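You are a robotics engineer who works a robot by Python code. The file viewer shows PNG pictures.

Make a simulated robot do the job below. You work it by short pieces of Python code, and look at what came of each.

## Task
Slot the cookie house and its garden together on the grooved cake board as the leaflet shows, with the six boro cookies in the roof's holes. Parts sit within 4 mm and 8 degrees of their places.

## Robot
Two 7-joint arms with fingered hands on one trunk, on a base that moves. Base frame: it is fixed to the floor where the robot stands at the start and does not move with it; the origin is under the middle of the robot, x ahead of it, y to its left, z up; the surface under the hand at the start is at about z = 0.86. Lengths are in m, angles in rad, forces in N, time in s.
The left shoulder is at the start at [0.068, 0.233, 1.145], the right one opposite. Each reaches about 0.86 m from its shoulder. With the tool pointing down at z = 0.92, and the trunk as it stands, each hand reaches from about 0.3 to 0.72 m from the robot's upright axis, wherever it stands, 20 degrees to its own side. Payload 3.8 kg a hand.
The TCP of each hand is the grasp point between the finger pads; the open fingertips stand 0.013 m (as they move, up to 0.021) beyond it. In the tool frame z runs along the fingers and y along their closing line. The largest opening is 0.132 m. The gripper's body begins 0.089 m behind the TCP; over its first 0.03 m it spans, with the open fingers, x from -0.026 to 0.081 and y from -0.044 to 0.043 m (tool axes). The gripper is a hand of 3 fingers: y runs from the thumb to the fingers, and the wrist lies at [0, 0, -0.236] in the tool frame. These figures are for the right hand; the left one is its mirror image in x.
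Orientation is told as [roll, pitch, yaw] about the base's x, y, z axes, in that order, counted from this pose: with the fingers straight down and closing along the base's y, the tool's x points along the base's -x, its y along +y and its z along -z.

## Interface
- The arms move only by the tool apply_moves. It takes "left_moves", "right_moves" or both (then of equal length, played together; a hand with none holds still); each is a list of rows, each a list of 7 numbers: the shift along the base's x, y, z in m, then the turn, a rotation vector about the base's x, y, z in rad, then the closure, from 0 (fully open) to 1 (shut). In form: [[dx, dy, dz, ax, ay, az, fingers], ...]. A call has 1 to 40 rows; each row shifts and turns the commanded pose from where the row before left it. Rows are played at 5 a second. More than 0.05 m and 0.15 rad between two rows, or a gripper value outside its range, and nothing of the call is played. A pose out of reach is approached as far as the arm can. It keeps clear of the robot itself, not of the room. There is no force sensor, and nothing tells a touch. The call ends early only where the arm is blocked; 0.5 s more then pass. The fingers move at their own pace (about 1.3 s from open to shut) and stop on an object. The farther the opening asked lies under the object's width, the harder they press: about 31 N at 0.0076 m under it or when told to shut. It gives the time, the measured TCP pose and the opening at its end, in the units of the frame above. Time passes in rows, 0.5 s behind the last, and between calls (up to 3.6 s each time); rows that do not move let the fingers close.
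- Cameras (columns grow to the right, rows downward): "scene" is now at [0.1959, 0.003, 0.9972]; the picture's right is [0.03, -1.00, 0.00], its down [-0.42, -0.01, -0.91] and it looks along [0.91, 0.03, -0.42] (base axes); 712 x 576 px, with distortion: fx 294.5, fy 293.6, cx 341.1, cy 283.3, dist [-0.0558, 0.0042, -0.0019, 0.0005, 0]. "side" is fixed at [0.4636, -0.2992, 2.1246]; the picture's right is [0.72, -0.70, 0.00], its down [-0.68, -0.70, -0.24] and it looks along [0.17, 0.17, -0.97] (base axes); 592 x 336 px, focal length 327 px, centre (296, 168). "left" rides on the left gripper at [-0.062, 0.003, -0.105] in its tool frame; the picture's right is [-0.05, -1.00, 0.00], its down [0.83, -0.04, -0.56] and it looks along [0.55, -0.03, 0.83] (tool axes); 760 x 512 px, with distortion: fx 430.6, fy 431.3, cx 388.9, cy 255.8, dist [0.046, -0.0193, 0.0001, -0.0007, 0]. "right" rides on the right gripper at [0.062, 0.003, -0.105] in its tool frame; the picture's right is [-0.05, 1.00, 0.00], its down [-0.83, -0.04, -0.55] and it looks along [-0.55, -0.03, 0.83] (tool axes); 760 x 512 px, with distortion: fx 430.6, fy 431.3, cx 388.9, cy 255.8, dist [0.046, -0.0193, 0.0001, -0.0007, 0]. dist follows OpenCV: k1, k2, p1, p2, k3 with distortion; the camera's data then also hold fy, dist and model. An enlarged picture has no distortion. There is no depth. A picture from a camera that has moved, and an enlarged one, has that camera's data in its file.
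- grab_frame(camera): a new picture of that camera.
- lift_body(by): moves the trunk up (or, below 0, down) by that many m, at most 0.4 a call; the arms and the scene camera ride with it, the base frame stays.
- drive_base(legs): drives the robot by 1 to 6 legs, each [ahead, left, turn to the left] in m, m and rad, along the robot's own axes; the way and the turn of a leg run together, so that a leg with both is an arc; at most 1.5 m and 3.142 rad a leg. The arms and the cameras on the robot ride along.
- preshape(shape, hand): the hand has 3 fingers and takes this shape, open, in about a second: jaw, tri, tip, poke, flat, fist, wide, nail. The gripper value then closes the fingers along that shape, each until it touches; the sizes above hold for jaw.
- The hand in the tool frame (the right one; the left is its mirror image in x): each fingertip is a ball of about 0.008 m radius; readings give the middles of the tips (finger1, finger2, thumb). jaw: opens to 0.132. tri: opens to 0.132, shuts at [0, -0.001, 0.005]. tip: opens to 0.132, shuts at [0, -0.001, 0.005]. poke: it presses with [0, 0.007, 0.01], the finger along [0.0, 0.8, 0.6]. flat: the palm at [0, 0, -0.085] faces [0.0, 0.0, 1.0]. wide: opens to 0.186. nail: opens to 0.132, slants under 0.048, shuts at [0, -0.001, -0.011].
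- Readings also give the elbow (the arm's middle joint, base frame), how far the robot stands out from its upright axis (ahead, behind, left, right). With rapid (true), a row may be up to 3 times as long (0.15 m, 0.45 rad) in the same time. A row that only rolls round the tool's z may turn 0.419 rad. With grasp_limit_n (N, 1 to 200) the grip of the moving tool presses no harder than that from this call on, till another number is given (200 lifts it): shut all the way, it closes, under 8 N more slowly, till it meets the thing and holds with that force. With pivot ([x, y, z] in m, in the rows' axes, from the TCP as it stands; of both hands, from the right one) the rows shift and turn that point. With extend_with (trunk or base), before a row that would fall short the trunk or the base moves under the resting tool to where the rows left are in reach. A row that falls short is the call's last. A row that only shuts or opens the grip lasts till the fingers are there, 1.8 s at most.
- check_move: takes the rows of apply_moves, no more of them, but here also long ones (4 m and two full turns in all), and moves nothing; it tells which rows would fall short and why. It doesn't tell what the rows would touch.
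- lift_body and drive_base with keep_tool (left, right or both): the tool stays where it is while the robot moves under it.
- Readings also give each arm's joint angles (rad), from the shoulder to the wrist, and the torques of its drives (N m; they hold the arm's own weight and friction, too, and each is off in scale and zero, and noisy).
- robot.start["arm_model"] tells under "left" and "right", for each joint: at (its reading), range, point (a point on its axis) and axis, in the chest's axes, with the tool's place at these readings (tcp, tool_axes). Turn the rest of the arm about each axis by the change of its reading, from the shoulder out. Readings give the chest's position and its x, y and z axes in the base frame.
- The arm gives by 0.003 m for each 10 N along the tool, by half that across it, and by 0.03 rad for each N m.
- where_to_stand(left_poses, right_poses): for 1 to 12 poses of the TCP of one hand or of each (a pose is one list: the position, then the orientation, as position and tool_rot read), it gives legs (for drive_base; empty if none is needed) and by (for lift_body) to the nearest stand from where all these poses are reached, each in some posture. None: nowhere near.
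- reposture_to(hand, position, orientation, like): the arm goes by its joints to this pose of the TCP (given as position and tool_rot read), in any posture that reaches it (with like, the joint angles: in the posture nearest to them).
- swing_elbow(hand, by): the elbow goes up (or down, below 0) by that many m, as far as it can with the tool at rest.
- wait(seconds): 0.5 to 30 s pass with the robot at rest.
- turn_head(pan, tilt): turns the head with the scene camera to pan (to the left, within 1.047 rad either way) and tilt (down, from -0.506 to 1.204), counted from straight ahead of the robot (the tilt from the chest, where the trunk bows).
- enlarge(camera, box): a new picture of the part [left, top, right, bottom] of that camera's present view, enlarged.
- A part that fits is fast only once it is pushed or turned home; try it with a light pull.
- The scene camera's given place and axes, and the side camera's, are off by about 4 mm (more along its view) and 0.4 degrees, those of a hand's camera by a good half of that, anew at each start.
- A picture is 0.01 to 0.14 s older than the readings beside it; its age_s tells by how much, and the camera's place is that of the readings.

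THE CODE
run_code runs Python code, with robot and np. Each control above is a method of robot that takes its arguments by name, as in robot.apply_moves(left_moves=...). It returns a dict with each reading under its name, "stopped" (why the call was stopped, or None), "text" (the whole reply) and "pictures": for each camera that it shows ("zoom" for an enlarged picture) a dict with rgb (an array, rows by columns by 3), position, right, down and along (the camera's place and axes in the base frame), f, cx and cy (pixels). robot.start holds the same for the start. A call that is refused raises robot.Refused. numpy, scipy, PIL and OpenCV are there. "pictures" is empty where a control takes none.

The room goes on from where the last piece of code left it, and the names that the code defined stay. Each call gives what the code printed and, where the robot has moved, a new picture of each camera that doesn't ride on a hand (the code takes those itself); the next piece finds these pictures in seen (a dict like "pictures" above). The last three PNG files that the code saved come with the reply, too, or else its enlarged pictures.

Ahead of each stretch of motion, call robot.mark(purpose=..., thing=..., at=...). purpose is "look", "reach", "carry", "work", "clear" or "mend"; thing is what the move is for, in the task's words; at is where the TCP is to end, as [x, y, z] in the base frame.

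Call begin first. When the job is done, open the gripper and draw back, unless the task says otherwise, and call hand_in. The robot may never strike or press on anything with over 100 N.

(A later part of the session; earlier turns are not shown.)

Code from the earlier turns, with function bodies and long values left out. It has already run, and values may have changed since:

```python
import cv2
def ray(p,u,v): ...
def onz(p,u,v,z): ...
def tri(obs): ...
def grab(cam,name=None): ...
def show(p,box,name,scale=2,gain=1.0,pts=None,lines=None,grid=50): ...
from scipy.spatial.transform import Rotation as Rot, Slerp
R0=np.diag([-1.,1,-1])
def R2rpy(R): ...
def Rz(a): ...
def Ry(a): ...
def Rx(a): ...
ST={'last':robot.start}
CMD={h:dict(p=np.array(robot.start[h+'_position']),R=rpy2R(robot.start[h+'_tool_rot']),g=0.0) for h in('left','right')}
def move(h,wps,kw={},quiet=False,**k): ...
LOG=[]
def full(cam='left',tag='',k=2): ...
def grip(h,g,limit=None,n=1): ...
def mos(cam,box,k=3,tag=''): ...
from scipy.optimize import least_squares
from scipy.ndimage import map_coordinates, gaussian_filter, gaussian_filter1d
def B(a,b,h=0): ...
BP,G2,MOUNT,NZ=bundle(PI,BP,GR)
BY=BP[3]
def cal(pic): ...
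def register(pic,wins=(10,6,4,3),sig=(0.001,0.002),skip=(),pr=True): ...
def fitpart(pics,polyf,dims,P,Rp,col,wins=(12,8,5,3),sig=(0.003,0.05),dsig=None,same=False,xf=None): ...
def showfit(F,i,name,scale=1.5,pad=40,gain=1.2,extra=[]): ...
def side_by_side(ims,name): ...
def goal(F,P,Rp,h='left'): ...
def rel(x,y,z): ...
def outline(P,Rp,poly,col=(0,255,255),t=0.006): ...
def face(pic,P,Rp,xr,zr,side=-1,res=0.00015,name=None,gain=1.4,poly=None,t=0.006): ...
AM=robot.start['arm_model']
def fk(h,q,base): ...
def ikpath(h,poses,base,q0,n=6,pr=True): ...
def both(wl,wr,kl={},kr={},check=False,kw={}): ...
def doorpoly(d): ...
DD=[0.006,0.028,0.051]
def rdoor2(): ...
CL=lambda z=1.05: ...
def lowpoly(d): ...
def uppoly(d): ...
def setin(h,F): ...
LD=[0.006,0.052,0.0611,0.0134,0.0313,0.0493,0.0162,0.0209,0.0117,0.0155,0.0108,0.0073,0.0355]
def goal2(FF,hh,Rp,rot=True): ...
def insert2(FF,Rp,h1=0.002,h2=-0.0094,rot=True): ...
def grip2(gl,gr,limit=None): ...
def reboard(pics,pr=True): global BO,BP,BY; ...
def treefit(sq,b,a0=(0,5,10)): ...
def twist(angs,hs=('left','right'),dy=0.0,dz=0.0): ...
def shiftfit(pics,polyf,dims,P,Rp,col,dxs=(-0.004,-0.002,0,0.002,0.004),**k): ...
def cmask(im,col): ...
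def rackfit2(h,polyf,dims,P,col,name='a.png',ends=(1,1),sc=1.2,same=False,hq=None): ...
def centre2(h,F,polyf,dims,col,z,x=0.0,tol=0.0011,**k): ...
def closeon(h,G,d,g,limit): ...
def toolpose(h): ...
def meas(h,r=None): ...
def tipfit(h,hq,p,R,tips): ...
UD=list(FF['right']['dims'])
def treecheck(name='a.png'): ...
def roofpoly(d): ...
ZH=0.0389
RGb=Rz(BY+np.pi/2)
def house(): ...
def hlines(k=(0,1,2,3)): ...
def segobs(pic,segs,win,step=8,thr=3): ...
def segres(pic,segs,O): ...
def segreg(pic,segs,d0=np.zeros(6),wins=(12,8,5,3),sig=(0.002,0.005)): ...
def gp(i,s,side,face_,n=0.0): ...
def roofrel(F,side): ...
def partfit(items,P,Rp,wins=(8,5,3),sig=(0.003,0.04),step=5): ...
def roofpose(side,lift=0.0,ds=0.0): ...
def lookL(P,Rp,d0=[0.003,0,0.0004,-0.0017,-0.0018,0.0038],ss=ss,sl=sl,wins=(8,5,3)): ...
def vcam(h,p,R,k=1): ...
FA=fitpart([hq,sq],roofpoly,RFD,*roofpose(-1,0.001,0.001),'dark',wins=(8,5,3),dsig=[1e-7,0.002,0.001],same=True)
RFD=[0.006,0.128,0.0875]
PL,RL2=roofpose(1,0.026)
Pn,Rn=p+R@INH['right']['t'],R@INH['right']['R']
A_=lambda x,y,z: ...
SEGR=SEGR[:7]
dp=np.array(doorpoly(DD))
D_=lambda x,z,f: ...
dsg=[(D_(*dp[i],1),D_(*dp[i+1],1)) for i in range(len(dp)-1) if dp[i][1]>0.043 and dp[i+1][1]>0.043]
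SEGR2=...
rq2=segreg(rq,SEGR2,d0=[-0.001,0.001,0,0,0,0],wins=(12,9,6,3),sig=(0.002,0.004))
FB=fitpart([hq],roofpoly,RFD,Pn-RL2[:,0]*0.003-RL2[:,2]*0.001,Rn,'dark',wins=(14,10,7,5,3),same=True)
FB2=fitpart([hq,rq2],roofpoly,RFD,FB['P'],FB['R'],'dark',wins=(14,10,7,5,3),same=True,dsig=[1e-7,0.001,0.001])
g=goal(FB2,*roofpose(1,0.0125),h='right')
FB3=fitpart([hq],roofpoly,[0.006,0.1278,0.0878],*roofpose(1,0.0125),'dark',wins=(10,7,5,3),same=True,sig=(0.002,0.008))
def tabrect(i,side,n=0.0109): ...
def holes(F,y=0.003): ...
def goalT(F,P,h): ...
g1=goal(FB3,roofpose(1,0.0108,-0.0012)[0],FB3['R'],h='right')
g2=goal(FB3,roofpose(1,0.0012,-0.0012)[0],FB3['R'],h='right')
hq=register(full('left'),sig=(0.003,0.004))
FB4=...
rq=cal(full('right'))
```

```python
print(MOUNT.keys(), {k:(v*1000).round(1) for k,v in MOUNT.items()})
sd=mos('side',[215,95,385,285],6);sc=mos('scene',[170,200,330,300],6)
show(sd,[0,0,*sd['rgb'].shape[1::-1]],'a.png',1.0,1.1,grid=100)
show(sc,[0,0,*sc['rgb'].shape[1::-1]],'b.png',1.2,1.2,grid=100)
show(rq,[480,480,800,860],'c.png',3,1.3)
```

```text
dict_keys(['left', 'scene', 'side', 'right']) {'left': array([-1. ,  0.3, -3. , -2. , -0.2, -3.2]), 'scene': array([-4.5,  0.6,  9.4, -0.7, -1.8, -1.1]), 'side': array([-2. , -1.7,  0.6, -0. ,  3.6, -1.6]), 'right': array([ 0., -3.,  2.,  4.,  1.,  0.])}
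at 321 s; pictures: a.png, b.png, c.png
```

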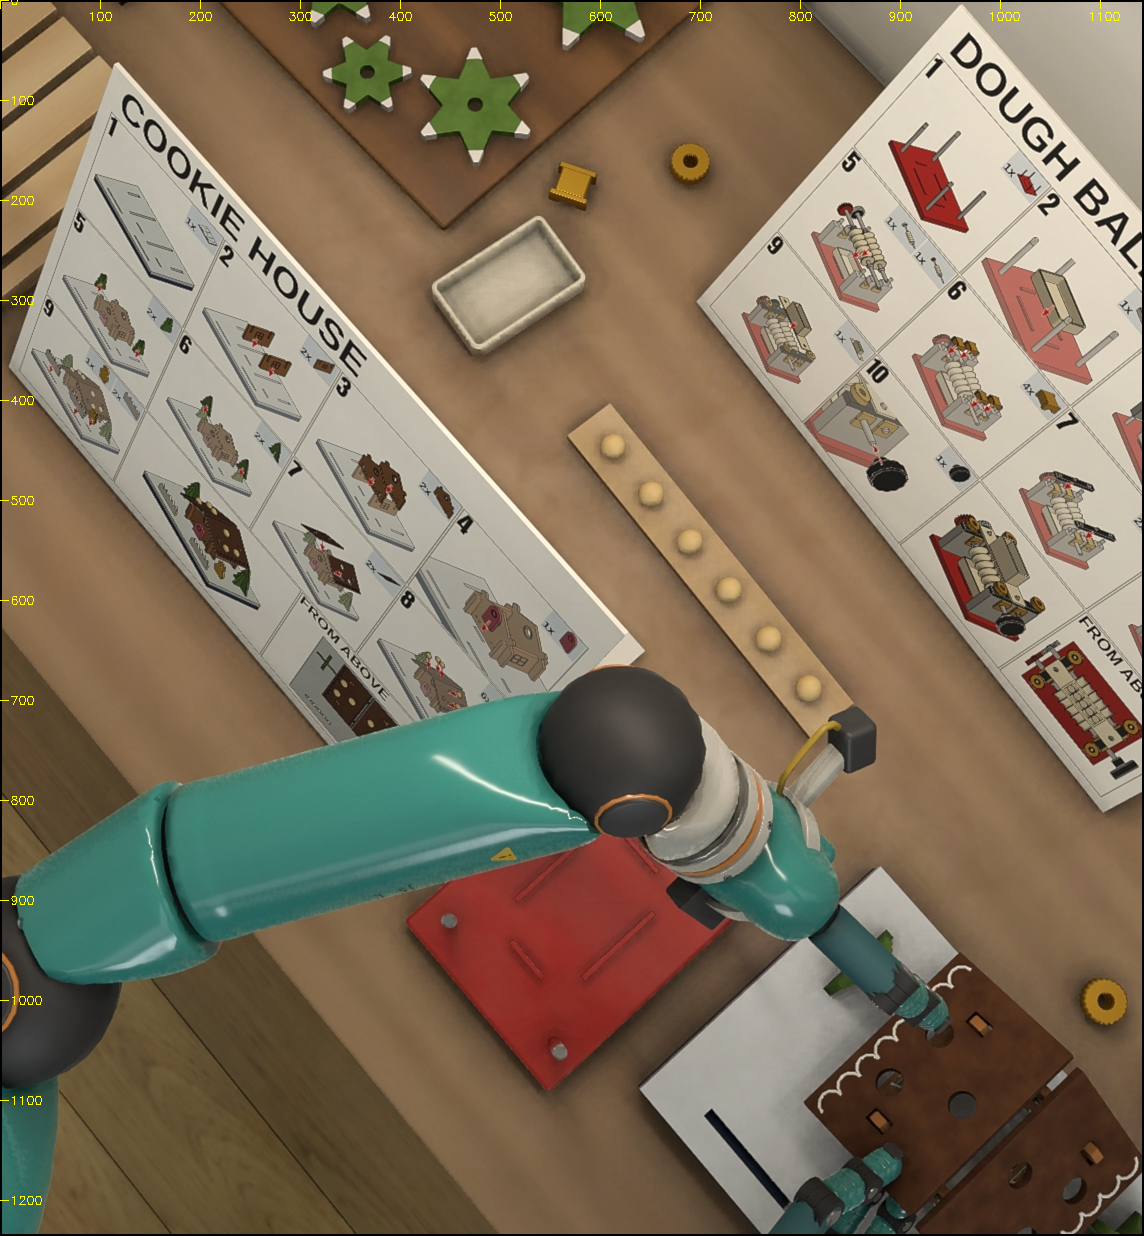

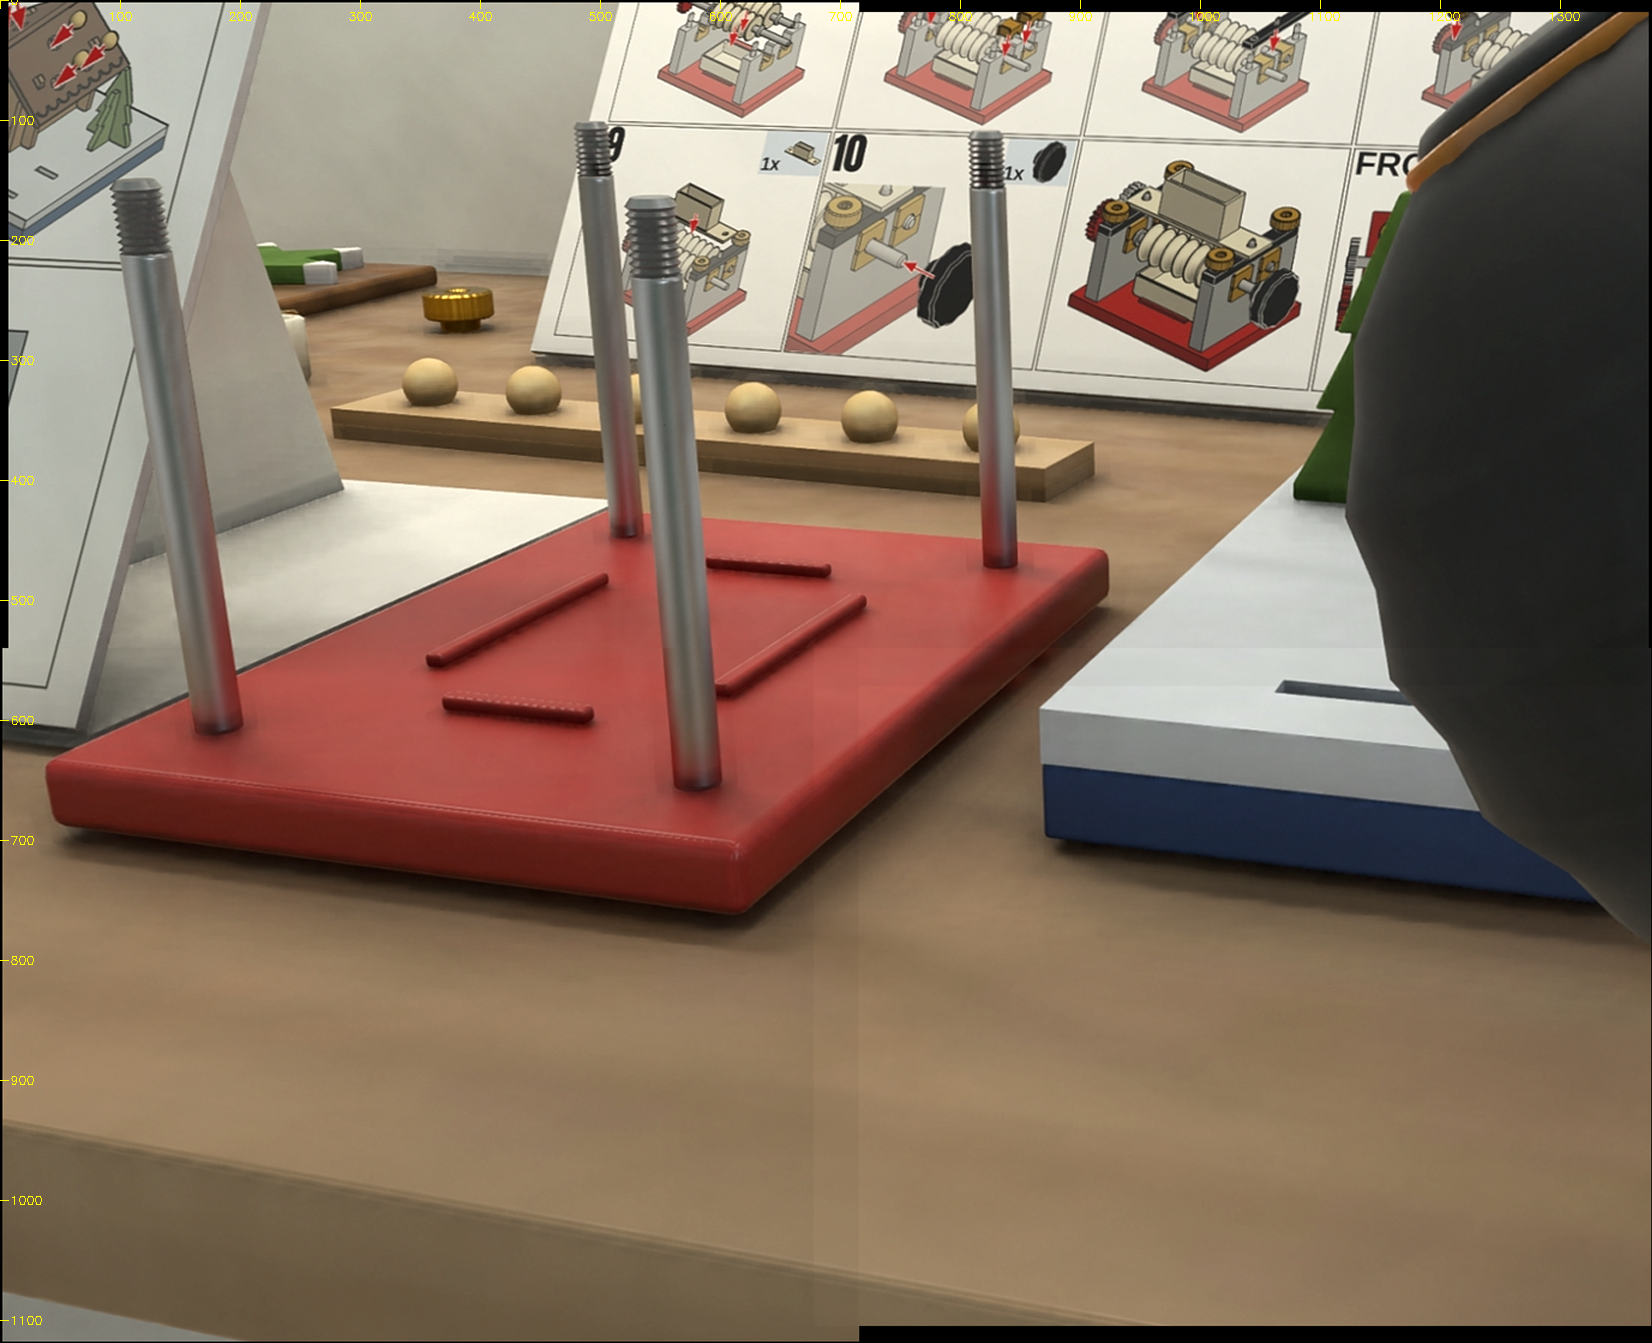

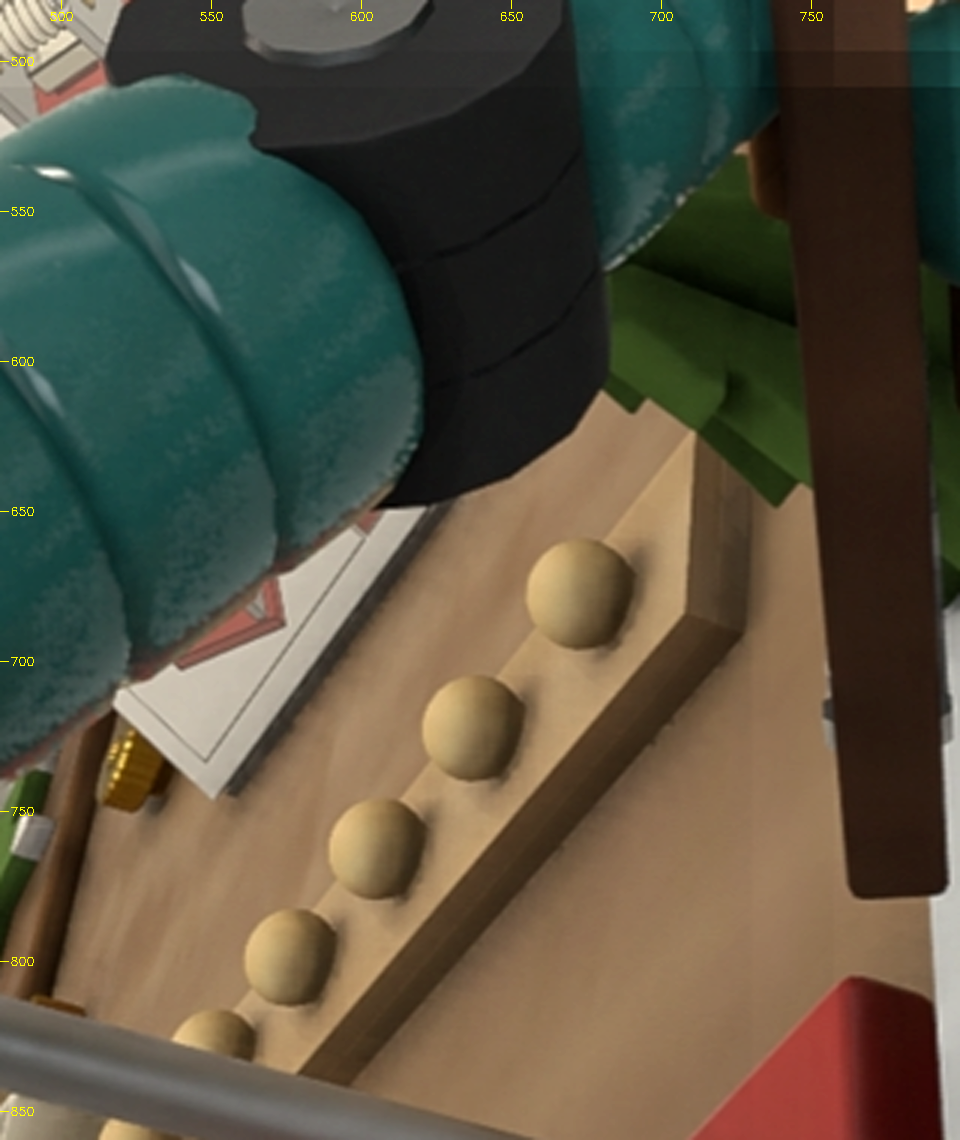

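```python
def ballfit(pic,u,v,r0,arc=(0,360),n=48,win=5,show_=False):
    im=gaussian_filter(pic['rgb'].astype(np.float32),(0.7,0.7,0));c=np.array([u,v],float);r=r0
    for w in(win,3,2):
        E=[]
        for t in np.radians(np.linspace(arc[0],arc[1],n,endpoint=False)):
            d=np.array([np.cos(t),-np.sin(t)]);off=np.arange(r-w-1.5,r+w+1.51,0.25);xy=c+off[:,None]*d
            pr=np.stack([map_coordinates(im[...,q],[xy[:,1],xy[:,0]],order=1) for q in range(3)],1);g=np.linalg.norm(gaussian_filter1d(pr,2,axis=0,order=1),axis=1);q=g[6:-6].argmax()+6;E.append(xy[q])
        E=np.array(E);D=ray(pic,E[:,0],E[:,1]);x0=np.r_[c,np.arccos(D@ray(pic,*c)).mean()*pic['f']]
        s=least_squares(lambda x:np.arccos(np.clip(D@ray(pic,x[0],x[1]),-1,1))*pic['f']-x[2],x0,loss='cauchy',f_scale=0.5);c=s.x[:2];r=np.median(np.linalg.norm(E-c,axis=1))
    return c,s.x[2]/pic['f'],np.median(abs(s.fun))
sdc=cal(sd);scc=cal(sc)
S_uv=[(612,446),(650,493),(689,541),(728,589),(768,639),(808,688)];C_uv={0:(358,318),1:(444,325),3:(627,339),4:(725,347)}
BL=[]
for i,(u,v) in enumerate(S_uv):
    c,al,e=ballfit(sdc,u,v,12.5,win=3);X=onz(sdc,*c,0.878);txt=''
    if i in C_uv:
        c2,al2,e2=ballfit(scc,C_uv[i][0],C_uv[i][1]+1,22,arc=(-30,210));X,er=tri([(sdc,*c),(scc,*c2)]);txt='scene D %.1f %s %.2f'%(2000*al2*np.linalg.norm(X-scc['position']),er,e2)
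    print(i,X,'side D %.1f'%(2000*al*np.linalg.norm(X-sdc['position'])),round(e,2),txt);BL.append(X)
for (u,v) in((673,677),(637,722),(605,762),(576,798)):
    c,al,e=ballfit(rq,u,v,17,win=3);X=onz(rq,*c,0.877);print('right',X,2000*al*np.linalg.norm(X-rq['position']),e)
print('strip top',tri([(sdc,567,436),(scc,276,340)]), 'table', onz(scc,277,366,0.86))
face(hq,FB4['P'],FB4['R'],(-0.05,0.05),(0.01,0.08),side=1,res=0.0001,name='a.png',gain=1.8)
lf=mos('scene',[40,130,230,300],6);show(lf,[0,0,*lf['rgb'].shape[1::-1]],'b.png',0.8,1.3,grid=0)
```

```text
0 [ 0.7378 -0.1384  0.8779] side D 14.4 0.2 scene D 16.8 [0.0001, 0.0001] 0.14
1 [ 0.7328 -0.1785  0.878 ] side D 14.9 0.27 scene D 16.8 [0.0001, 0.0001] 0.13
2 [ 0.7283 -0.218   0.878 ] side D 14.8 0.33 
3 [ 0.7242 -0.2575  0.8779] side D 14.5 0.26 scene D 16.8 [0.0, 0.0] 0.15
4 [ 0.7195 -0.2974  0.8779] side D 14.9 0.22 scene D 16.9 [0.0001, 0.0001] 0.09
5 [ 0.7148 -0.3373  0.878 ] side D 15.3 0.31 
right [ 0.7131 -0.3408  0.877 ] 16.58376446349115 0.15026897864490607
right [ 0.7179 -0.3013  0.877 ] 16.56343957730396 0.14159224583767482
right [ 0.7224 -0.2618  0.877 ] 16.573803091327978 0.12333532882006537
right [ 0.7272 -0.2222  0.877 ] 16.53991968265635 0.14958851060522704
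strip top (array([ 0.722 , -0.1125,  0.872 ]), [0.0002, 0.0002]) table [ 0.7288 -0.1067  0.86  ]
at 321 s; pictures: a.png, b.png
```

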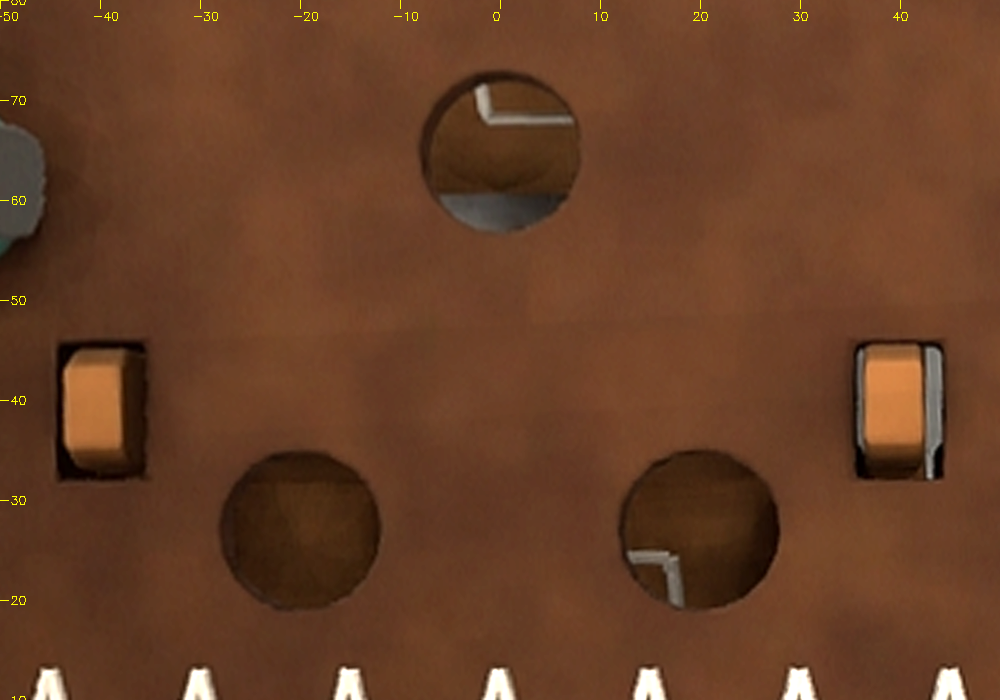

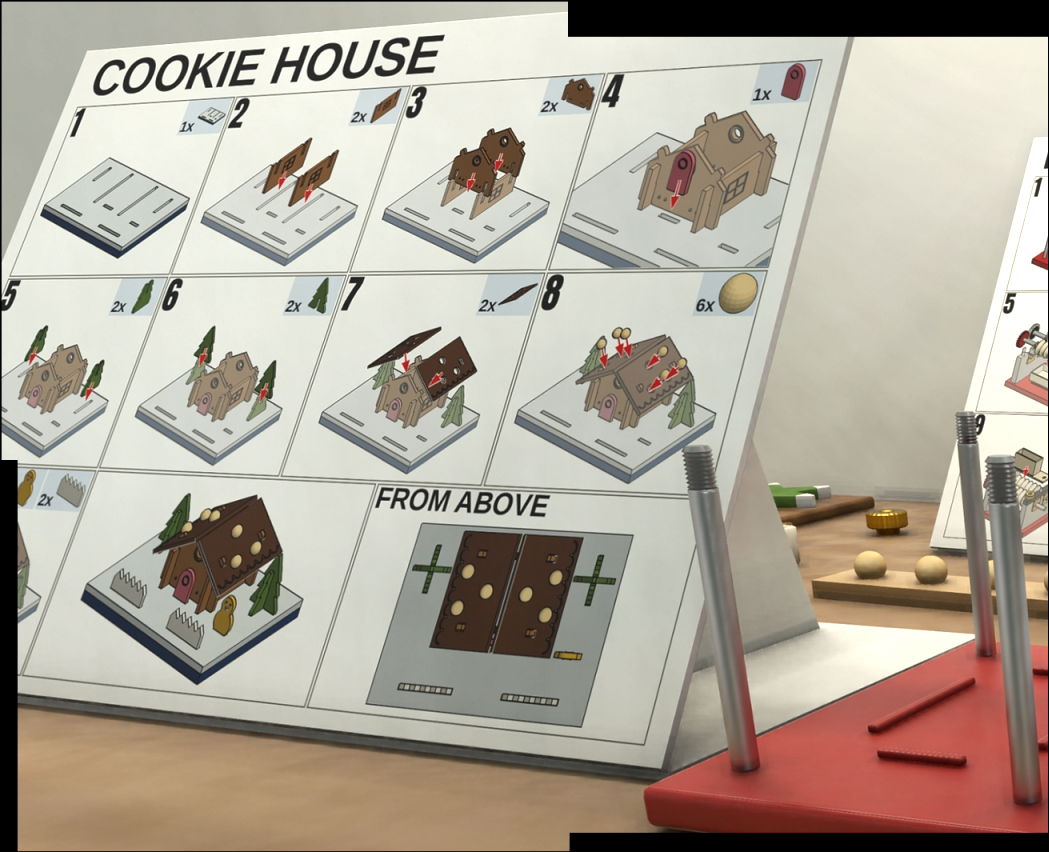

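```python
lfc=cal(lf)
print('top right',tri([(sdc,627,632),(cal(grab('scene')|{'cam':'scene'}),226,117)]))
print('foot right',onz(lfc,663/0.8,768/0.8,0.864),'foot left',onz(sdc,9,368,0.864),'top left',onz(sdc,115,64,1.135))
print('leaflet2 foot',onz(sdc,698,301,0.864),onz(sdc,1103,812,0.864),'top',onz(sdc,962,5,1.135))
print('tub',onz(sdc,480,355,0.885),onz(sdc,585,278,0.885))
m=AM['right'];print(m['range'])
P_=np.array(m['point']);print(np.linalg.norm(P_[3]-P_[1]),np.linalg.norm(P_[5]-P_[3]))
for i in (0,1,2):
    for th in (0,0.2):
        R=Rx(th)@Rz(0.8)@R0;p=BL[i]+[0,0,0.009]
        print(i,th,robot.where_to_stand(right_poses=[[*map(float,p),*map(float,R2rpy(R))]])['text'][:300])
```

```text
top right (array([ 0.6179, -0.2438,  1.1273]), [0.001, 0.001])
foot right [ 0.4754 -0.2298  0.864 ] foot left [0.489  0.1817 0.864 ] top left [0.6378 0.1693 1.135 ]
leaflet2 foot [ 0.8531 -0.106   0.864 ] [ 0.7944 -0.522   0.864 ] top [ 0.9961 -0.1288  1.135 ]
tub [ 0.7168 -0.0353  0.885 ] [ 0.8041 -0.0456  0.885 ]
[[-1.15192, 2.96706], [-0.40143, 2.56563], [-2.56563, 2.56563], [0.03491, 2.51327], [-2.86234, 2.86234], [-2.00713, 2.00713], [-3.00197, 3.00197]]
0.32381669197248003 0.29912341934392234
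0 0 legs: [[0.3, 0.3, 0.0], [0.0, 0.0, 0.262]]
by: 0.0
0 0.2 legs: [[0.3, 0.375, 0.0]]
by: 0.0
1 0 legs: [[0.3, 0.375, 0.0]]
by: 0.0
1 0.2 legs: [[0.3, 0.3, 0.0]]
by: 0.0
2 0 legs: [[0.3, 0.3, 0.0]]
by: 0.0
2 0.2 legs: [[0.3, 0.3, 0.0]]
by: 0.0
at 321 s; pictures: scene, side
```

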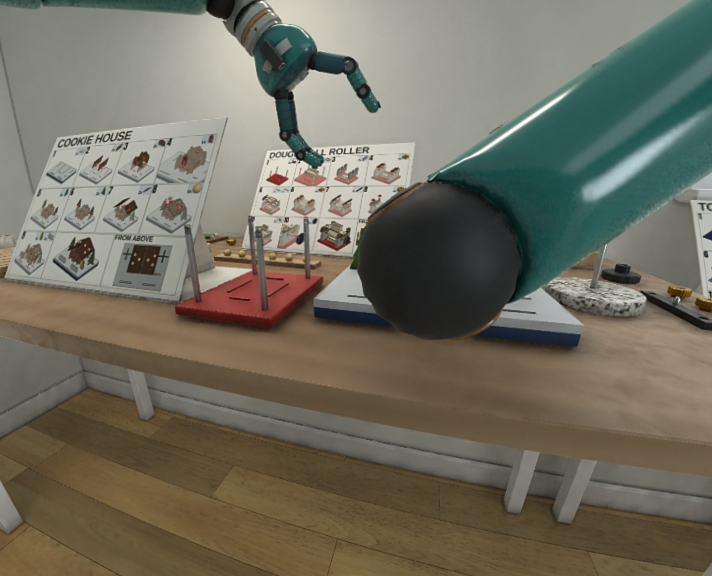

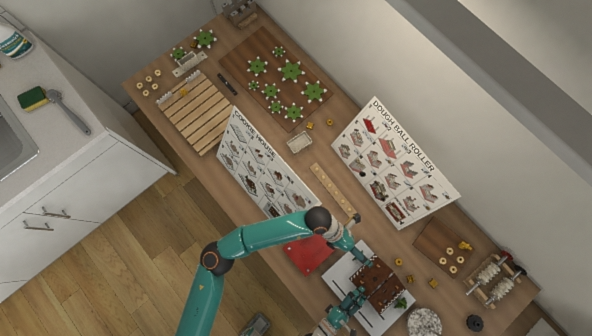

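```python
from scipy.spatial import cKDTree
def seg(a,b,n): return np.linspace(np.array(a,float),np.array(b,float),n)
def quad(a,b,c,d,n=40): return np.concatenate([seg(p,q,n) for p,q in zip(seg(a,b,n),seg(d,c,n))])
LF1=quad((0.475,-0.230,0.864),(0.620,-0.245,1.129),(0.637,0.169,1.129),(0.489,0.182,0.864),60)
LF2=quad((0.853,-0.106,0.864),(0.996,-0.129,1.135),(0.937,-0.545,1.135),(0.794,-0.522,0.864))
WEDGE=quad((0.49,-0.03,0.864),(0.64,-0.035,0.864),(0.57,-0.032,1.04),(0.57,-0.032,1.04),15)
POSTS=np.concatenate([seg((x,y,0.87),(x,y,0.985),14) for x,y in((0.443,-0.377),(0.575,-0.385),(0.448,-0.284),(0.58,-0.29))])
POLE=seg((0.61,-0.79,0.87),(0.61,-0.79,1.075),25)
TUB=quad((0.717,-0.035,0.887),(0.804,-0.046,0.887),(0.81,0.01,0.887),(0.722,0.02,0.887),10)
ENV=cKDTree(np.r_[LF1,LF2,WEDGE,POSTS,POLE,TUB])
def handpts(c,h='right',body=True):
    """spheres (x,y,z,r) of the hand with the tips' middles c from the mid plane"""
    o=[];e=c-0.008
    for x,s in((0.012,1),(-0.012,1),(0,-1)):
        J=[(x,s*c,0.005,0.008),(x,s*(0.027+e*0.95),-0.011-e*0.0,0.0095),(x,s*(0.047+e*0.6),-0.0415,0.0105),(x,s*0.033,-0.092,0.012)]
        for a,b in zip(J[:-1],J[1:]): o+=list(seg(a,b,7))
        o.append((x,s*(c+0.003),0.0115,0.003))
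    if body: o+=[(0,0,-0.118,0.047),(0,0,-0.15,0.042),(0,0,-0.19,0.036),(0,0,-0.236,0.04),(0.072,0,-0.115,0.021),(0.05,0,-0.14,0.015),(-0.045,0,-0.12,0.016)]
    o=np.array(o)
    if h=='left': o[:,0]*=-1
    return o
def clr(tree,p,R,c,h='right',body=True):
    H=handpts(c,h,body);return (tree.query(H[:,:3]@R.T+p)[0]-H[:,3]).min()
def armclr(pts,tree=ENV):
    return min((tree.query(seg(pts[5],pts[3],15))[0]-np.linspace(0.034,0.045,15)).min(),(tree.query(seg(pts[3],pts[1],12))[0]-0.055).min())
rg=np.array(AM['right']['range'])
qv=np.array([1.9,0.9,-1.2,1.0,-0.9,1.3,0.0])
print([ (q['state']['right_joint angles']) for q in LOG[::25] if 'state' in q][:12])
```

```text
[[1.878, 1.169, -0.705, 2.168, 2.117, -1.967, 0.019], [1.932, 1.178, -0.703, 2.159, 2.147, -1.977, 0.03], [1.878, 1.176, -0.723, 2.171, 2.114, -1.953, 0.009], [2.039, 0.496, -2.159, 1.822, 0.166, -1.644, -2.299], [2.004, 0.876, -1.574, 1.386, 1.869, -1.368, -0.665], [2.143, 0.258, -2.117, 1.827, 0.377, -1.772, -2.225]]
at 321 s; pictures: none, as the robot has not moved
```

```python
def ike(h,p,R,base,q0,ze=None):
    rg=np.array(AM[h]['range']);q0=np.clip(q0,rg[:,0]+1e-3,rg[:,1]-1e-3)
    def f(q):
        a,b,pts=fk(h,q,base);return np.r_[(a-p)*100,Rot.from_matrix(b@R.T).as_rotvec()*30,(q-q0)*0.02,0 if ze is None else (pts[3,2]-ze)*5]
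    s=least_squares(f,q0,bounds=(rg[:,0],rg[:,1]),max_nfev=40);a,b,pts=fk(h,s.x,base)
    return s.x,np.linalg.norm(a-p)+0.1*np.linalg.norm(Rot.from_matrix(b@R.T).as_rotvec()),pts
qv=np.array([2.004,0.876,-1.574,1.386,1.869,-1.368,-0.665])
def marg(q): return np.min(np.minimum(q-rg[:,0],rg[:,1]-q))
for hd in(0.5,0.7,0.9):
  for by in(-0.46,-0.40,-0.34,-0.28):
    bx=0.365+by*0.092-0.262;out=''
    for th in(0,0.17,0.3):
        R=Rx(th)@Rz(0.5)@R0;p=BL[0]-R[:,2]*0.010
        q,e,pts=ike('right',p,R,(bx,by,hd),qv,1.19)
        out+=' | th %.2f e %.3f clr %.3f q4 %.2f m %.2f'%(th,e,armclr(pts),q[3],marg(q))
    print(hd,by,round(bx,3),out)
```

```text
0.5 -0.46 0.061  | th 0.00 e 0.066 clr -0.025 q4 0.19 m 0.16 | th 0.17 e 0.044 clr -0.005 q4 0.19 m 0.16 | th 0.30 e 0.029 clr 0.015 q4 0.19 m 0.16
0.5 -0.4 0.066  | th 0.00 e 0.031 clr -0.031 q4 0.19 m 0.16 | th 0.17 e 0.010 clr -0.015 q4 0.19 m 0.16 | th 0.30 e 0.000 clr 0.012 q4 0.45 m 0.00
0.5 -0.34 0.072  | th 0.00 e 0.000 clr -0.026 q4 0.38 m 0.00 | th 0.17 e 0.000 clr 0.009 q4 0.77 m 0.50 | th 0.30 e 0.000 clr 0.032 q4 0.94 m 0.57
0.5 -0.28 0.077  | th 0.00 e 0.000 clr 0.000 q4 0.92 m 0.69 | th 0.17 e 0.000 clr 0.022 q4 1.10 m 0.78 | th 0.30 e 0.000 clr 0.039 q4 1.19 m 0.77
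0.7 -0.46 0.061  | th 0.00 e 0.028 clr -0.031 q4 0.19 m 0.16 | th 0.17 e 0.006 clr -0.009 q4 0.20 m 0.17 | th 0.30 e 0.000 clr 0.022 q4 0.58 m 0.07
0.7 -0.4 0.066  | th 0.00 e 0.000 clr -0.015 q4 0.51 m 0.01 | th 0.17 e 0.000 clr 0.021 q4 0.85 m 0.60 | th 0.30 e 0.000 clr 0.043 q4 1.01 m 0.66
0.7 -0.34 0.072  | th 0.00 e 0.000 clr 0.011 q4 0.99 m 0.70 | th 0.17 e 0.000 clr 0.034 q4 1.17 m 0.81 | th 0.30 e 0.000 clr 0.048 q4 1.27 m 0.82
0.7 -0.28 0.077  | th 0.00 e 0.000 clr 0.020 q4 1.26 m 0.69 | th 0.17 e 0.000 clr 0.037 q4 1.39 m 0.85 | th 0.30 e 0.000 clr 0.049 q4 1.46 m 0.90
0.9 -0.46 0.061  | th 0.00 e 0.000 clr -0.010 q4 0.54 m 0.10 | th 0.17 e 0.000 clr 0.028 q4 0.88 m 0.61 | th 0.30 e 0.000 clr 0.048 q4 1.05 m 0.70
0.9 -0.4 0.066  | th 0.00 e 0.000 clr 0.019 q4 1.02 m 0.70 | th 0.17 e 0.000 clr 0.040 q4 1.20 m 0.83 | th 0.30 e 0.000 clr 0.054 q4 1.31 m 0.85
0.9 -0.34 0.072  | th 0.00 e 0.000 clr 0.029 q4 1.30 m 0.69 | th 0.17 e 0.000 clr 0.044 q4 1.43 m 0.86 | th 0.30 e 0.000 clr 0.055 q4 1.50 m 0.94
0.9 -0.28 0.077  | th 0.00 e 0.000 clr 0.031 q4 1.50 m 0.68 | th 0.17 e 0.000 clr 0.043 q4 1.59 m 0.85 | th 0.30 e 0.000 clr 0.053 q4 1.65 m 0.86
at 321 s; pictures: none, as the robot has not moved
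```

```python
from matplotlib.path import Path as MP
def platepts(P,Rp,poly,res=0.001,t=0.006):
    Q=np.array(poly);X,Z=np.meshgrid(np.arange(Q[:,0].min(),Q[:,0].max()+1e-6,res),np.arange(Q[:,1].min(),Q[:,1].max()+1e-6,res));G=np.c_[X.ravel(),Z.ravel()];G=G[MP(Q).contains_points(G)]
    return np.concatenate([P+np.c_[G[:,0],np.full(len(G),y),G[:,1]]@Rp.T for y in(-t/2,0,t/2)])
```

```text
Traceback (most recent call last):
  File "code135", line 2, in <module>
    from matplotlib.path import Path as MP
ModuleNotFoundError: No module named 'matplotlib'
at 321 s; pictures: none, as the robot has not moved
```

```python
def platepts(P,Rp,poly,res=0.001,t=0.006):
    Q=np.array(poly,float);X,Z=np.meshgrid(np.arange(Q[:,0].min(),Q[:,0].max()+1e-6,res),np.arange(Q[:,1].min(),Q[:,1].max()+1e-6,res));G=np.c_[X.ravel(),Z.ravel()]
    C=(Q*1000).astype(np.float32);G=G[[cv2.pointPolygonTest(C,(float(a*1000),float(b*1000)),True)>=-0.01 for a,b in G]]
    return np.concatenate([P+np.c_[G[:,0],np.full(len(G),y),G[:,1]]@Rp.T for y in(-t/2,0,t/2)])
TREES=np.concatenate([platepts(B(0.05,s*0.107,-0.01),Rz(BY),lowpoly(LD)) for s in(1,-1)]+[platepts(B(0.05,s*0.107,0),RGb,uppoly(UD)) for s in(1,-1)])
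GAB=np.concatenate([platepts(P-Rz(BY)@[0,0.001,0],R_,pl_) for P,R_,pl_ in house()[:2]])
HT=cKDTree(np.r_[TREES,GAB])
ROOF={-1:(FA['P'],FA['R']),1:roofpose(1,0.0006,-0.0003)}
def nrm(side): R_=ROOF[side][1];return R_[:,1]*np.sign(R_[2,1])
HXZ={'top':(0,0.065),'near':(-0.02,0.027),'far':(0.02,0.027)}
def hole(side,k,up=0.0): P,R_=ROOF[side];x,z=HXZ[k];return P+R_@[x,0,z]+nrm(side)*(0.003+up)
def Rhole(side,yaw):
    N=nrm(side);X=ROOF[side][1][:,0];F_=np.stack([X,np.cross(N,X),N],1);return F_@Rz(yaw)@R0
def holeclr(side,k,yaw,placed,up=0.0105,c=0.0175):
    R=Rhole(side,yaw);p=hole(side,k,up+0.005);H=handpts(c);Hc=handpts(0.0135);out=[]
    for Hh in(H,Hc):
        W=Hh[:,:3]@R.T+p;d=(HT.query(W)[0]-Hh[:,3]).min()
        for s,kk in placed: d=min(d,(np.linalg.norm(W-hole(s,kk,0.003),axis=1)-Hh[:,3]-0.0085).min())
        out.append(d)
    return min(out)
yaws=np.arange(-180,180,15)
print('yaw     ',' '.join('%4d'%y for y in yaws))
for side in(-1,1):
    for k in HXZ:
        for lab,placed in(('none',[]),('all',[(s,kk) for s in(-1,1) for kk in HXZ if (s,kk)!=(side,k)])):
            print('%2d %4s %4s'%(side,k,lab),' '.join('%4.0f'%(1000*holeclr(side,k,np.radians(y),placed)) for y in yaws))
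STB=(0.068,-0.37,0.8)
for side in(-1,1):
    s=''
    for y in yaws[::2]:
        R=Rhole(side,np.radians(y));q0=qv.copy();q0[6]=np.clip(-0.665+(0.8-np.radians(y)),-2.8,2.8)
        q,e,pts=ike('right',hole(side,'near',0.015),R,STB,q0,1.22);s+='\n   %d e %.3f m %.2f %s el %s'%(y,e,marg(q),q.round(2),pts[3].round(2))
    print(side,s)
```

```text
yaw      -180 -165 -150 -135 -120 -105  -90  -75  -60  -45  -30  -15    0   15   30   45   60   75   90  105  120  135  150  165
-1  top none   16   15   12   12   15   12   12   14   11   13   17   20   20   17   15   13   12   13   11   10   12   11   10   12
-1  top  all    3    4    7    4    4    7   11   14   11    7    5    6   10    6    5    7   12   13   11    7    4    4    7    4
-1 near none    8    4   -4   -2   -4   -0    3    6    7    8    5    1   -1   -2   -2   -3    1   -2   -2   -2    0    4    7    8
-1 near  all    8    4   -4   -2   -4   -0    3    2    2    4    5    1   -1   -2   -2   -3    1   -2   -2   -2    0    4    5    6
-1  far none   -1   -9   -7    1    0   -1   -2   -2    3   -0   -2   -3   -9   -4    5    9    8    7    3   -0   -3    0   -6   -9
-1  far  all   -1   -9   -7    1    0   -1   -2   -2    3   -0   -2   -3   -9   -4    5    4    2    2    3   -0   -3    0   -6   -9
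 1  top none   22   19   17   14   13   14   12   12   14   13   12   15   17   14   12   12   14   12   12   14   13   15   17   19
 1  top  all   10    6    5    7   12   14   11    7    4    4    7    4    3    4    7    4    4    7   11   14   12    7    5    6
 1 near none    0    3    7   10    9    6    3    0   -3   -1   -3    5   10    9    8    4    1   -2   -2   -2    3   -2   -2   -2
 1 near  all    0    3    7    4    2    2    3    0   -3   -1   -3    5   10    6    5    4    1   -2   -2   -2    3   -2   -2   -2
 1  far none  -10   -3   -2   -1    3   -2   -2   -1    1    2   -6   -9   -1   -9   -6   -0   -2   -0    3    6    9   10    5   -4
 1  far  all  -10   -3   -2   -1    3   -2   -2   -1    1    2   -6   -9   -1   -9   -6   -0   -2   -0    3    2    2    4    5   -4
-1 
   -180 e 0.050 m 0.00 [ 1.29  2.57 -1.89  1.78  2.86 -1.11  1.23] el [ 0.37 -0.75  1.3 ]
   -150 e 0.050 m 0.00 [ 1.29  2.57 -1.89  1.78  2.86 -1.11  0.71] el [ 0.37 -0.75  1.3 ]
   -120 e 0.050 m 0.00 [ 1.29  2.57 -1.89  1.78  2.86 -1.11  0.18] el [ 0.37 -0.75  1.3 ]
   -90 e 0.050 m 0.00 [ 1.29  2.57 -1.89  1.78  2.86 -1.11 -0.34] el [ 0.37 -0.75  1.3 ]
   -60 e 0.050 m 0.00 [ 1.29  2.57 -1.89  1.78  2.86 -1.11 -0.86] el [ 0.37 -0.75  1.3 ]
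   -30 e 0.050 m 0.00 [ 1.29  2.57 -1.89  1.78  2.86 -1.11 -1.39] el [ 0.37 -0.75  1.3 ]
   0 e 0.050 m 0.00 [ 1.29  2.57 -1.89  1.78  2.86 -1.11 -1.91] el [ 0.37 -0.75  1.3 ]
   30 e 0.050 m 0.00 [ 1.29  2.57 -1.89  1.78  2.86 -1.11 -2.43] el [ 0.37 -0.75  1.3 ]
   60 e 0.050 m 0.00 [ 1.29  2.57 -1.89  1.78  2.86 -1.11 -2.96] el [ 0.37 -0.75  1.3 ]
   90 e 0.078 m 0.00 [ 1.65  2.57 -1.85  1.78  2.48 -1.24 -3.  ] el [ 0.36 -0.78  1.25]
   120 e 0.119 m 0.00 [ 2.1   2.57 -1.81  1.88  2.1  -1.5  -3.  ] el [ 0.38 -0.79  1.18]
   150 e 0.173 m 0.00 [ 2.59  2.57 -1.79  2.08  1.91 -1.88 -3.  ] el [ 0.42 -0.78  1.11]
1 
   -180 e 0.001 m 0.00 [ 0.24  2.29 -0.16  2.22  1.95 -1.52  3.  ] el [ 0.5  -0.63  1.32]
   -150 e 0.000 m 0.09 [ 2.39  1.95 -2.14  2.28  1.69 -1.92  2.61] el [ 0.53 -0.67  1.22]
   -120 e 0.000 m 0.09 [ 2.39  1.95 -2.14  2.28  1.69 -1.92  2.09] el [ 0.53 -0.67  1.22]
   -90 e 0.000 m 0.09 [ 2.39  1.95 -2.14  2.28  1.69 -1.91  1.56] el [ 0.53 -0.67  1.22]
   -60 e 0.000 m 0.09 [ 2.39  1.95 -2.14  2.28  1.69 -1.91  1.04] el [ 0.53 -0.67  1.22]
   -30 e 0.000 m 0.09 [ 2.39  1.95 -2.14  2.28  1.69 -1.92  0.51] el [ 0.53 -0.67  1.22]
   0 e 0.000 m 0.09 [ 2.39  1.95 -2.14  2.28  1.69 -1.92 -0.01] el [ 0.53 -0.67  1.22]
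   30 e 0.000 m 0.09 [ 2.39  1.95 -2.14  2.28  1.69 -1.92 -0.53] el [ 0.53 -0.67  1.22]
   60 e 0.000 m 0.09 [ 2.39  1.95 -2.14  2.28  1.69 -1.92 -1.06] el [ 0.53 -0.67  1.22]
   90 e 0.000 m 0.09 [ 2.39  1.95 -2.14  2.28  1.69 -1.92 -1.58] el [ 0.53 -0.67  1.22]
   120 e 0.000 m 0.09 [ 2.39  1.95 -2.14  2.28  1.69 -1.92 -2.1 ] el [ 0.53 -0.67  1.22]
   150 e 0.000 m 0.09 [ 2.39  1.95 -2.14  2.28  1.69 -1.92 -2.63] el [ 0.53 -0.67  1.22]
at 321 s; pictures: none, as the robot has not moved
```

```python
def best(p,R,base,zs=(1.12,1.2,1.28)):
    o=[]
    for ze in zs:
        q,e,pts=ike('right',p,R,base,qv,ze);o.append((marg(q) if e<0.001 else -e,ze,q,pts))
    return o
for hd in(0.3,0.4,0.5,0.6,0.7):
  for by in(-0.42,-0.36,-0.30):
    bx=0.365+by*0.092-0.262;b_=(bx,by,hd);out=''
    for th in(0.17,0.3):
        R=Rx(th)@Rz(0.5)@R0;q,e,pts=ike('right',BL[0]-R[:,2]*0.010,R,b_,qv,1.19);out+=' | th %.2f e %.3f clr %.3f'%(th,e,armclr(pts))
    for side in(-1,1):
        out+=' | side %d '%side+' '.join('%.2f'%o[0] for o in best(hole(side,'near',0.04),Rhole(side,0),b_))
    print(hd,by,out)
```

```text
0.3 -0.42  | th 0.17 e 0.060 clr -0.010 | th 0.30 e 0.045 clr 0.010 | side -1 0.00 0.38 0.21 | side 1 0.00 0.00 0.26
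0.3 -0.36  | th 0.17 e 0.027 clr -0.019 | th 0.30 e 0.014 clr 0.001 | side -1 0.01 0.40 0.17 | side 1 0.00 0.00 0.26
0.3 -0.3  | th 0.17 e 0.000 clr -0.023 | th 0.30 e 0.000 clr 0.009 | side -1 0.12 0.35 0.12 | side 1 0.00 0.00 0.26
0.4 -0.42  | th 0.17 e 0.041 clr -0.011 | th 0.30 e 0.026 clr 0.009 | side -1 0.18 0.32 0.25 | side 1 0.00 0.00 0.25
0.4 -0.36  | th 0.17 e 0.008 clr -0.021 | th 0.30 e 0.000 clr 0.008 | side -1 0.12 0.24 0.20 | side 1 0.00 0.00 0.25
0.4 -0.3  | th 0.17 e 0.000 clr 0.004 | th 0.30 e 0.000 clr 0.027 | side -1 0.08 0.20 0.15 | side 1 0.00 0.00 0.25
0.5 -0.42  | th 0.17 e 0.021 clr -0.013 | th 0.30 e 0.006 clr 0.008 | side -1 0.05 0.15 0.17 | side 1 0.00 0.00 0.25
0.5 -0.36  | th 0.17 e 0.000 clr -0.002 | th 0.30 e 0.000 clr 0.027 | side -1 0.00 0.08 0.12 | side 1 0.00 0.00 0.24
0.5 -0.3  | th 0.17 e 0.000 clr 0.019 | th 0.30 e 0.000 clr 0.037 | side -1 0.00 0.04 0.10 | side 1 0.00 0.00 0.24
0.6 -0.42  | th 0.17 e 0.003 clr -0.013 | th 0.30 e 0.000 clr 0.020 | side -1 -0.00 0.00 0.02 | side 1 0.00 0.00 0.24
0.6 -0.36  | th 0.17 e 0.000 clr 0.019 | th 0.30 e 0.000 clr 0.040 | side -1 -0.00 -0.00 -0.00 | side 1 0.00 0.00 0.24
0.6 -0.3  | th 0.17 e 0.000 clr 0.030 | th 0.30 e 0.000 clr 0.045 | side -1 -0.00 -0.00 -0.00 | side 1 0.00 0.00 0.00
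0.7 -0.42  | th 0.17 e 0.000 clr 0.011 | th 0.30 e 0.000 clr 0.038 | side -1 -0.03 -0.03 -0.03 | side 1 0.00 0.00 0.24
0.7 -0.36  | th 0.17 e 0.000 clr 0.031 | th 0.30 e 0.000 clr 0.047 | side -1 -0.03 -0.03 -0.03 | side 1 0.00 0.00 0.02
0.7 -0.3  | th 0.17 e 0.000 clr 0.036 | th 0.30 e 0.000 clr 0.049 | side -1 -0.03 -0.03 -0.03 | side 1 0.00 0.00 0.26
at 321 s; pictures: none, as the robot has not moved
```

```python
c=cal(grab('scene')|{'cam':'scene'})
print('legs',[onz(c,*uv,0.0).round(2) for uv in((10,530),(146,418),(515,512),(565,522))])
print('edge',[onz(c,*uv,0.86).round(3) for uv in((0,318),(170,354),(400,405),(700,452))])
print('edge side',[onz(sdc,*uv,0.86).round(3) for uv in((0,630),(60,700),(250,935),(490,1230))])
a=mos('scene',[0,300,400,500],3);show(a,[0,0,*a['rgb'].shape[1::-1]],'a.png',0.8,1.2,grid=100)
base=ST['last']['robot x, y, heading'];p0=CMD['right']['p'];Rr=CMD['right']['R'];Xb=Rz(BY)[:,0]
wr=[(p0-Xb*0.035,None),(p0-Xb*0.055+[0,-0.005,0.045],None),((0.455,-0.64,1.06),Ry(-0.6)@Rz(1.75)@R0),(rel(0.45,-0.20,1.07),Rz(0.75)@R0)]
wl=[((0.50,-0.41,1.10),Rx(-0.3)@R0),(CL(1.08),R0)]
ikpath('right',[(w[0],w[1] if w[1] is not None else Rr) for w in wr],base,ST['last']['right_joint angles'])
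_=both(wl,wr,dict(v=0.03),dict(v=0.025),check=True)
```

```text
legs [array([0.47, 0.62, 0.  ]), array([1.01, 0.6 , 0.  ]), array([ 0.92, -0.96,  0.  ]), array([ 0.91, -1.11,  0.  ])]
edge [array([ 0.371, -0.032,  0.86 ]), array([ 0.357, -0.32 ,  0.86 ]), array([ 0.335, -0.539,  0.86 ]), array([ 0.322, -0.725,  0.86 ])]
edge side [array([0.369, 0.053, 0.86 ]), array([ 0.367, -0.008,  0.86 ]), array([ 0.356, -0.201,  0.86 ]), array([ 0.343, -0.429,  0.86 ])]
  err 0.0000 q [ 1.93  0.46 -1.89  2.02  0.04 -1.92 -1.53] margin 0.09 elbow [ 0.342 -0.787  1.133] wrist [ 0.259 -0.549  0.972]
  err 0.0000 q [ 1.98  0.51 -1.8   2.15  0.09 -1.99 -1.59] margin 0.02 elbow [ 0.341 -0.796  1.157] wrist [ 0.239 -0.553  1.017]
  err 0.0000 q [ 1.94  0.97 -1.07  2.1   1.26 -1.7  -1.81] margin 0.30 elbow [ 0.302 -0.934  1.204] wrist [ 0.322 -0.64   1.255]
  err 0.0000 q [ 1.86  1.22 -0.95  1.85  1.87 -1.89 -1.19] margin 0.12 elbow [ 0.256 -1.002  1.205] wrist [ 0.4   -0.76   1.306]
22 every row is in reach
left fingertips at the last pose, as now bent (base frame): [[0.354, -0.326, 1.075], [0.33, -0.326, 1.074], [0.342, -0.435, 1.075]]
right fingertips at the last pose, as now bent (base frame): [[0.387, -0.764, 1.066], [0.405, -0.748, 1.066], [0.408, -0.769, 1.067]]
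at 321 s; pictures: scene, side, a.png
```

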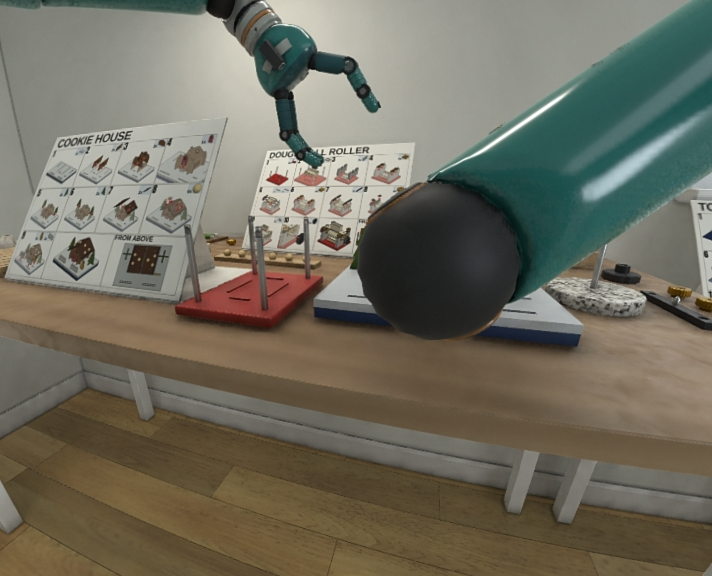

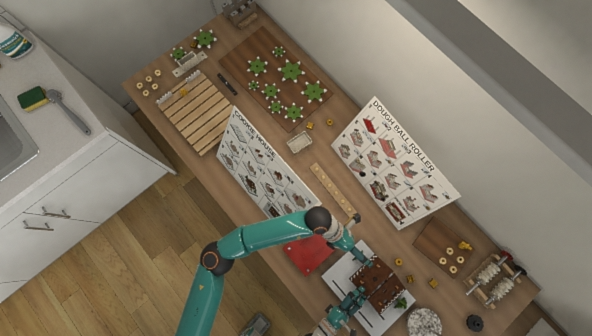

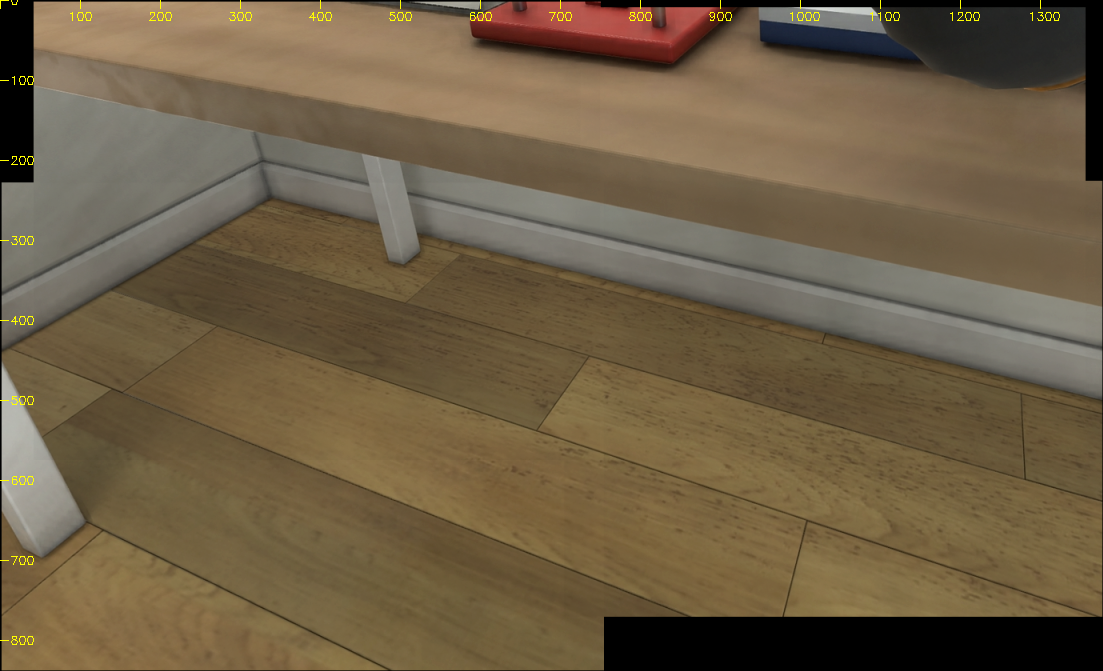

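```python
wr=[(p0-Xb*0.028,None),(p0-Xb*0.048+[0,-0.003,0.03],Ry(0.25)@Rr),((0.46,-0.64,1.05),Ry(-0.6)@Rz(1.75)@R0),(rel(0.46,-0.20,1.07),Rz(0.65)@Ry(-0.15)@R0)]
ikpath('right',[(w[0],w[1] if w[1] is not None else Rr) for w in wr],base,ST['last']['right_joint angles'])
robot.mark(purpose='clear',thing='second roof piece',at=wr[-1][0].tolist())
r=grip('right',0.885)
hq=register(full('left'),sig=(0.003,0.004));hq['zmin']=None
FB5=fitpart([hq],roofpoly,[0.006,0.1278,0.0878],FB4['P'],FB4['R'],'dark',wins=(7,5,3),same=True,sig=(0.002,0.02));roofrel(FB5,1)
rq=cal(full('right'))
side_by_side([show(hq,[580,60,980,660],None,1.4,1.7,grid=0),show(rq,[500,0,1488,1005],None,0.84,1.6,grid=0)],'a.png')
```

```text
err 0.0000 q [ 1.93  0.47 -1.89  2.    0.04 -1.9  -1.53] margin 0.11 elbow [ 0.342 -0.789  1.134] wrist [ 0.266 -0.549  0.972]
  err 0.0000 q [ 1.98  0.59 -1.67  2.15  0.35 -1.82 -1.65] margin 0.18 elbow [ 0.339 -0.817  1.168] wrist [ 0.256 -0.551  1.06 ]
  err 0.0000 q [ 1.97  0.99 -1.14  2.1   1.26 -1.65 -1.8 ] margin 0.36 elbow [ 0.299 -0.936  1.21 ] wrist [ 0.327 -0.64   1.245]
  err 0.0000 q [ 1.85  1.32 -0.96  1.93  1.84 -1.72 -1.12] margin 0.28 elbow [ 0.233 -1.024  1.21 ] wrist [ 0.382 -0.782  1.304]
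t 322.1 stopped None base [-0.049, -0.5588, -0.003]
right [ 0.5304 -0.5524  0.9609] [-1.508, 0.562, 1.594] w 0.0151 err mm [ 0.4 -2.1  0.5] rot [ 0.002  0.005 -0.012] elbow [0.3385, -0.7928, 1.1435] q [1.946, 0.469, -1.902, 1.904, 0.068, -1.799, -1.506]
[[0.0122, 0.015, 0.0043], [-0.0127, 0.0154, 0.0056], [-0.0004, -0.0167, 0.0025]]
reg left [ 2.  -0.9  0.8 -1.1 -1.1 -0.6] 151 0.06
fit n [105] med [0.08] sd [0.05 0.16 0.26 5.   3.42 2.37]
holes off (X, lift, up-slope) mm: [array([1.07, 0.  , 0.44]), array([ 1.07, -0.04,  0.65])] rot deg (about X, Y, Z of the roof) [-0.29 -0.15 -0.03] Ysign 1.0
 corner lifts [-0.2, -0.3, 0.3, 0.2]
at 322 s; pictures: scene, side, a.png
```

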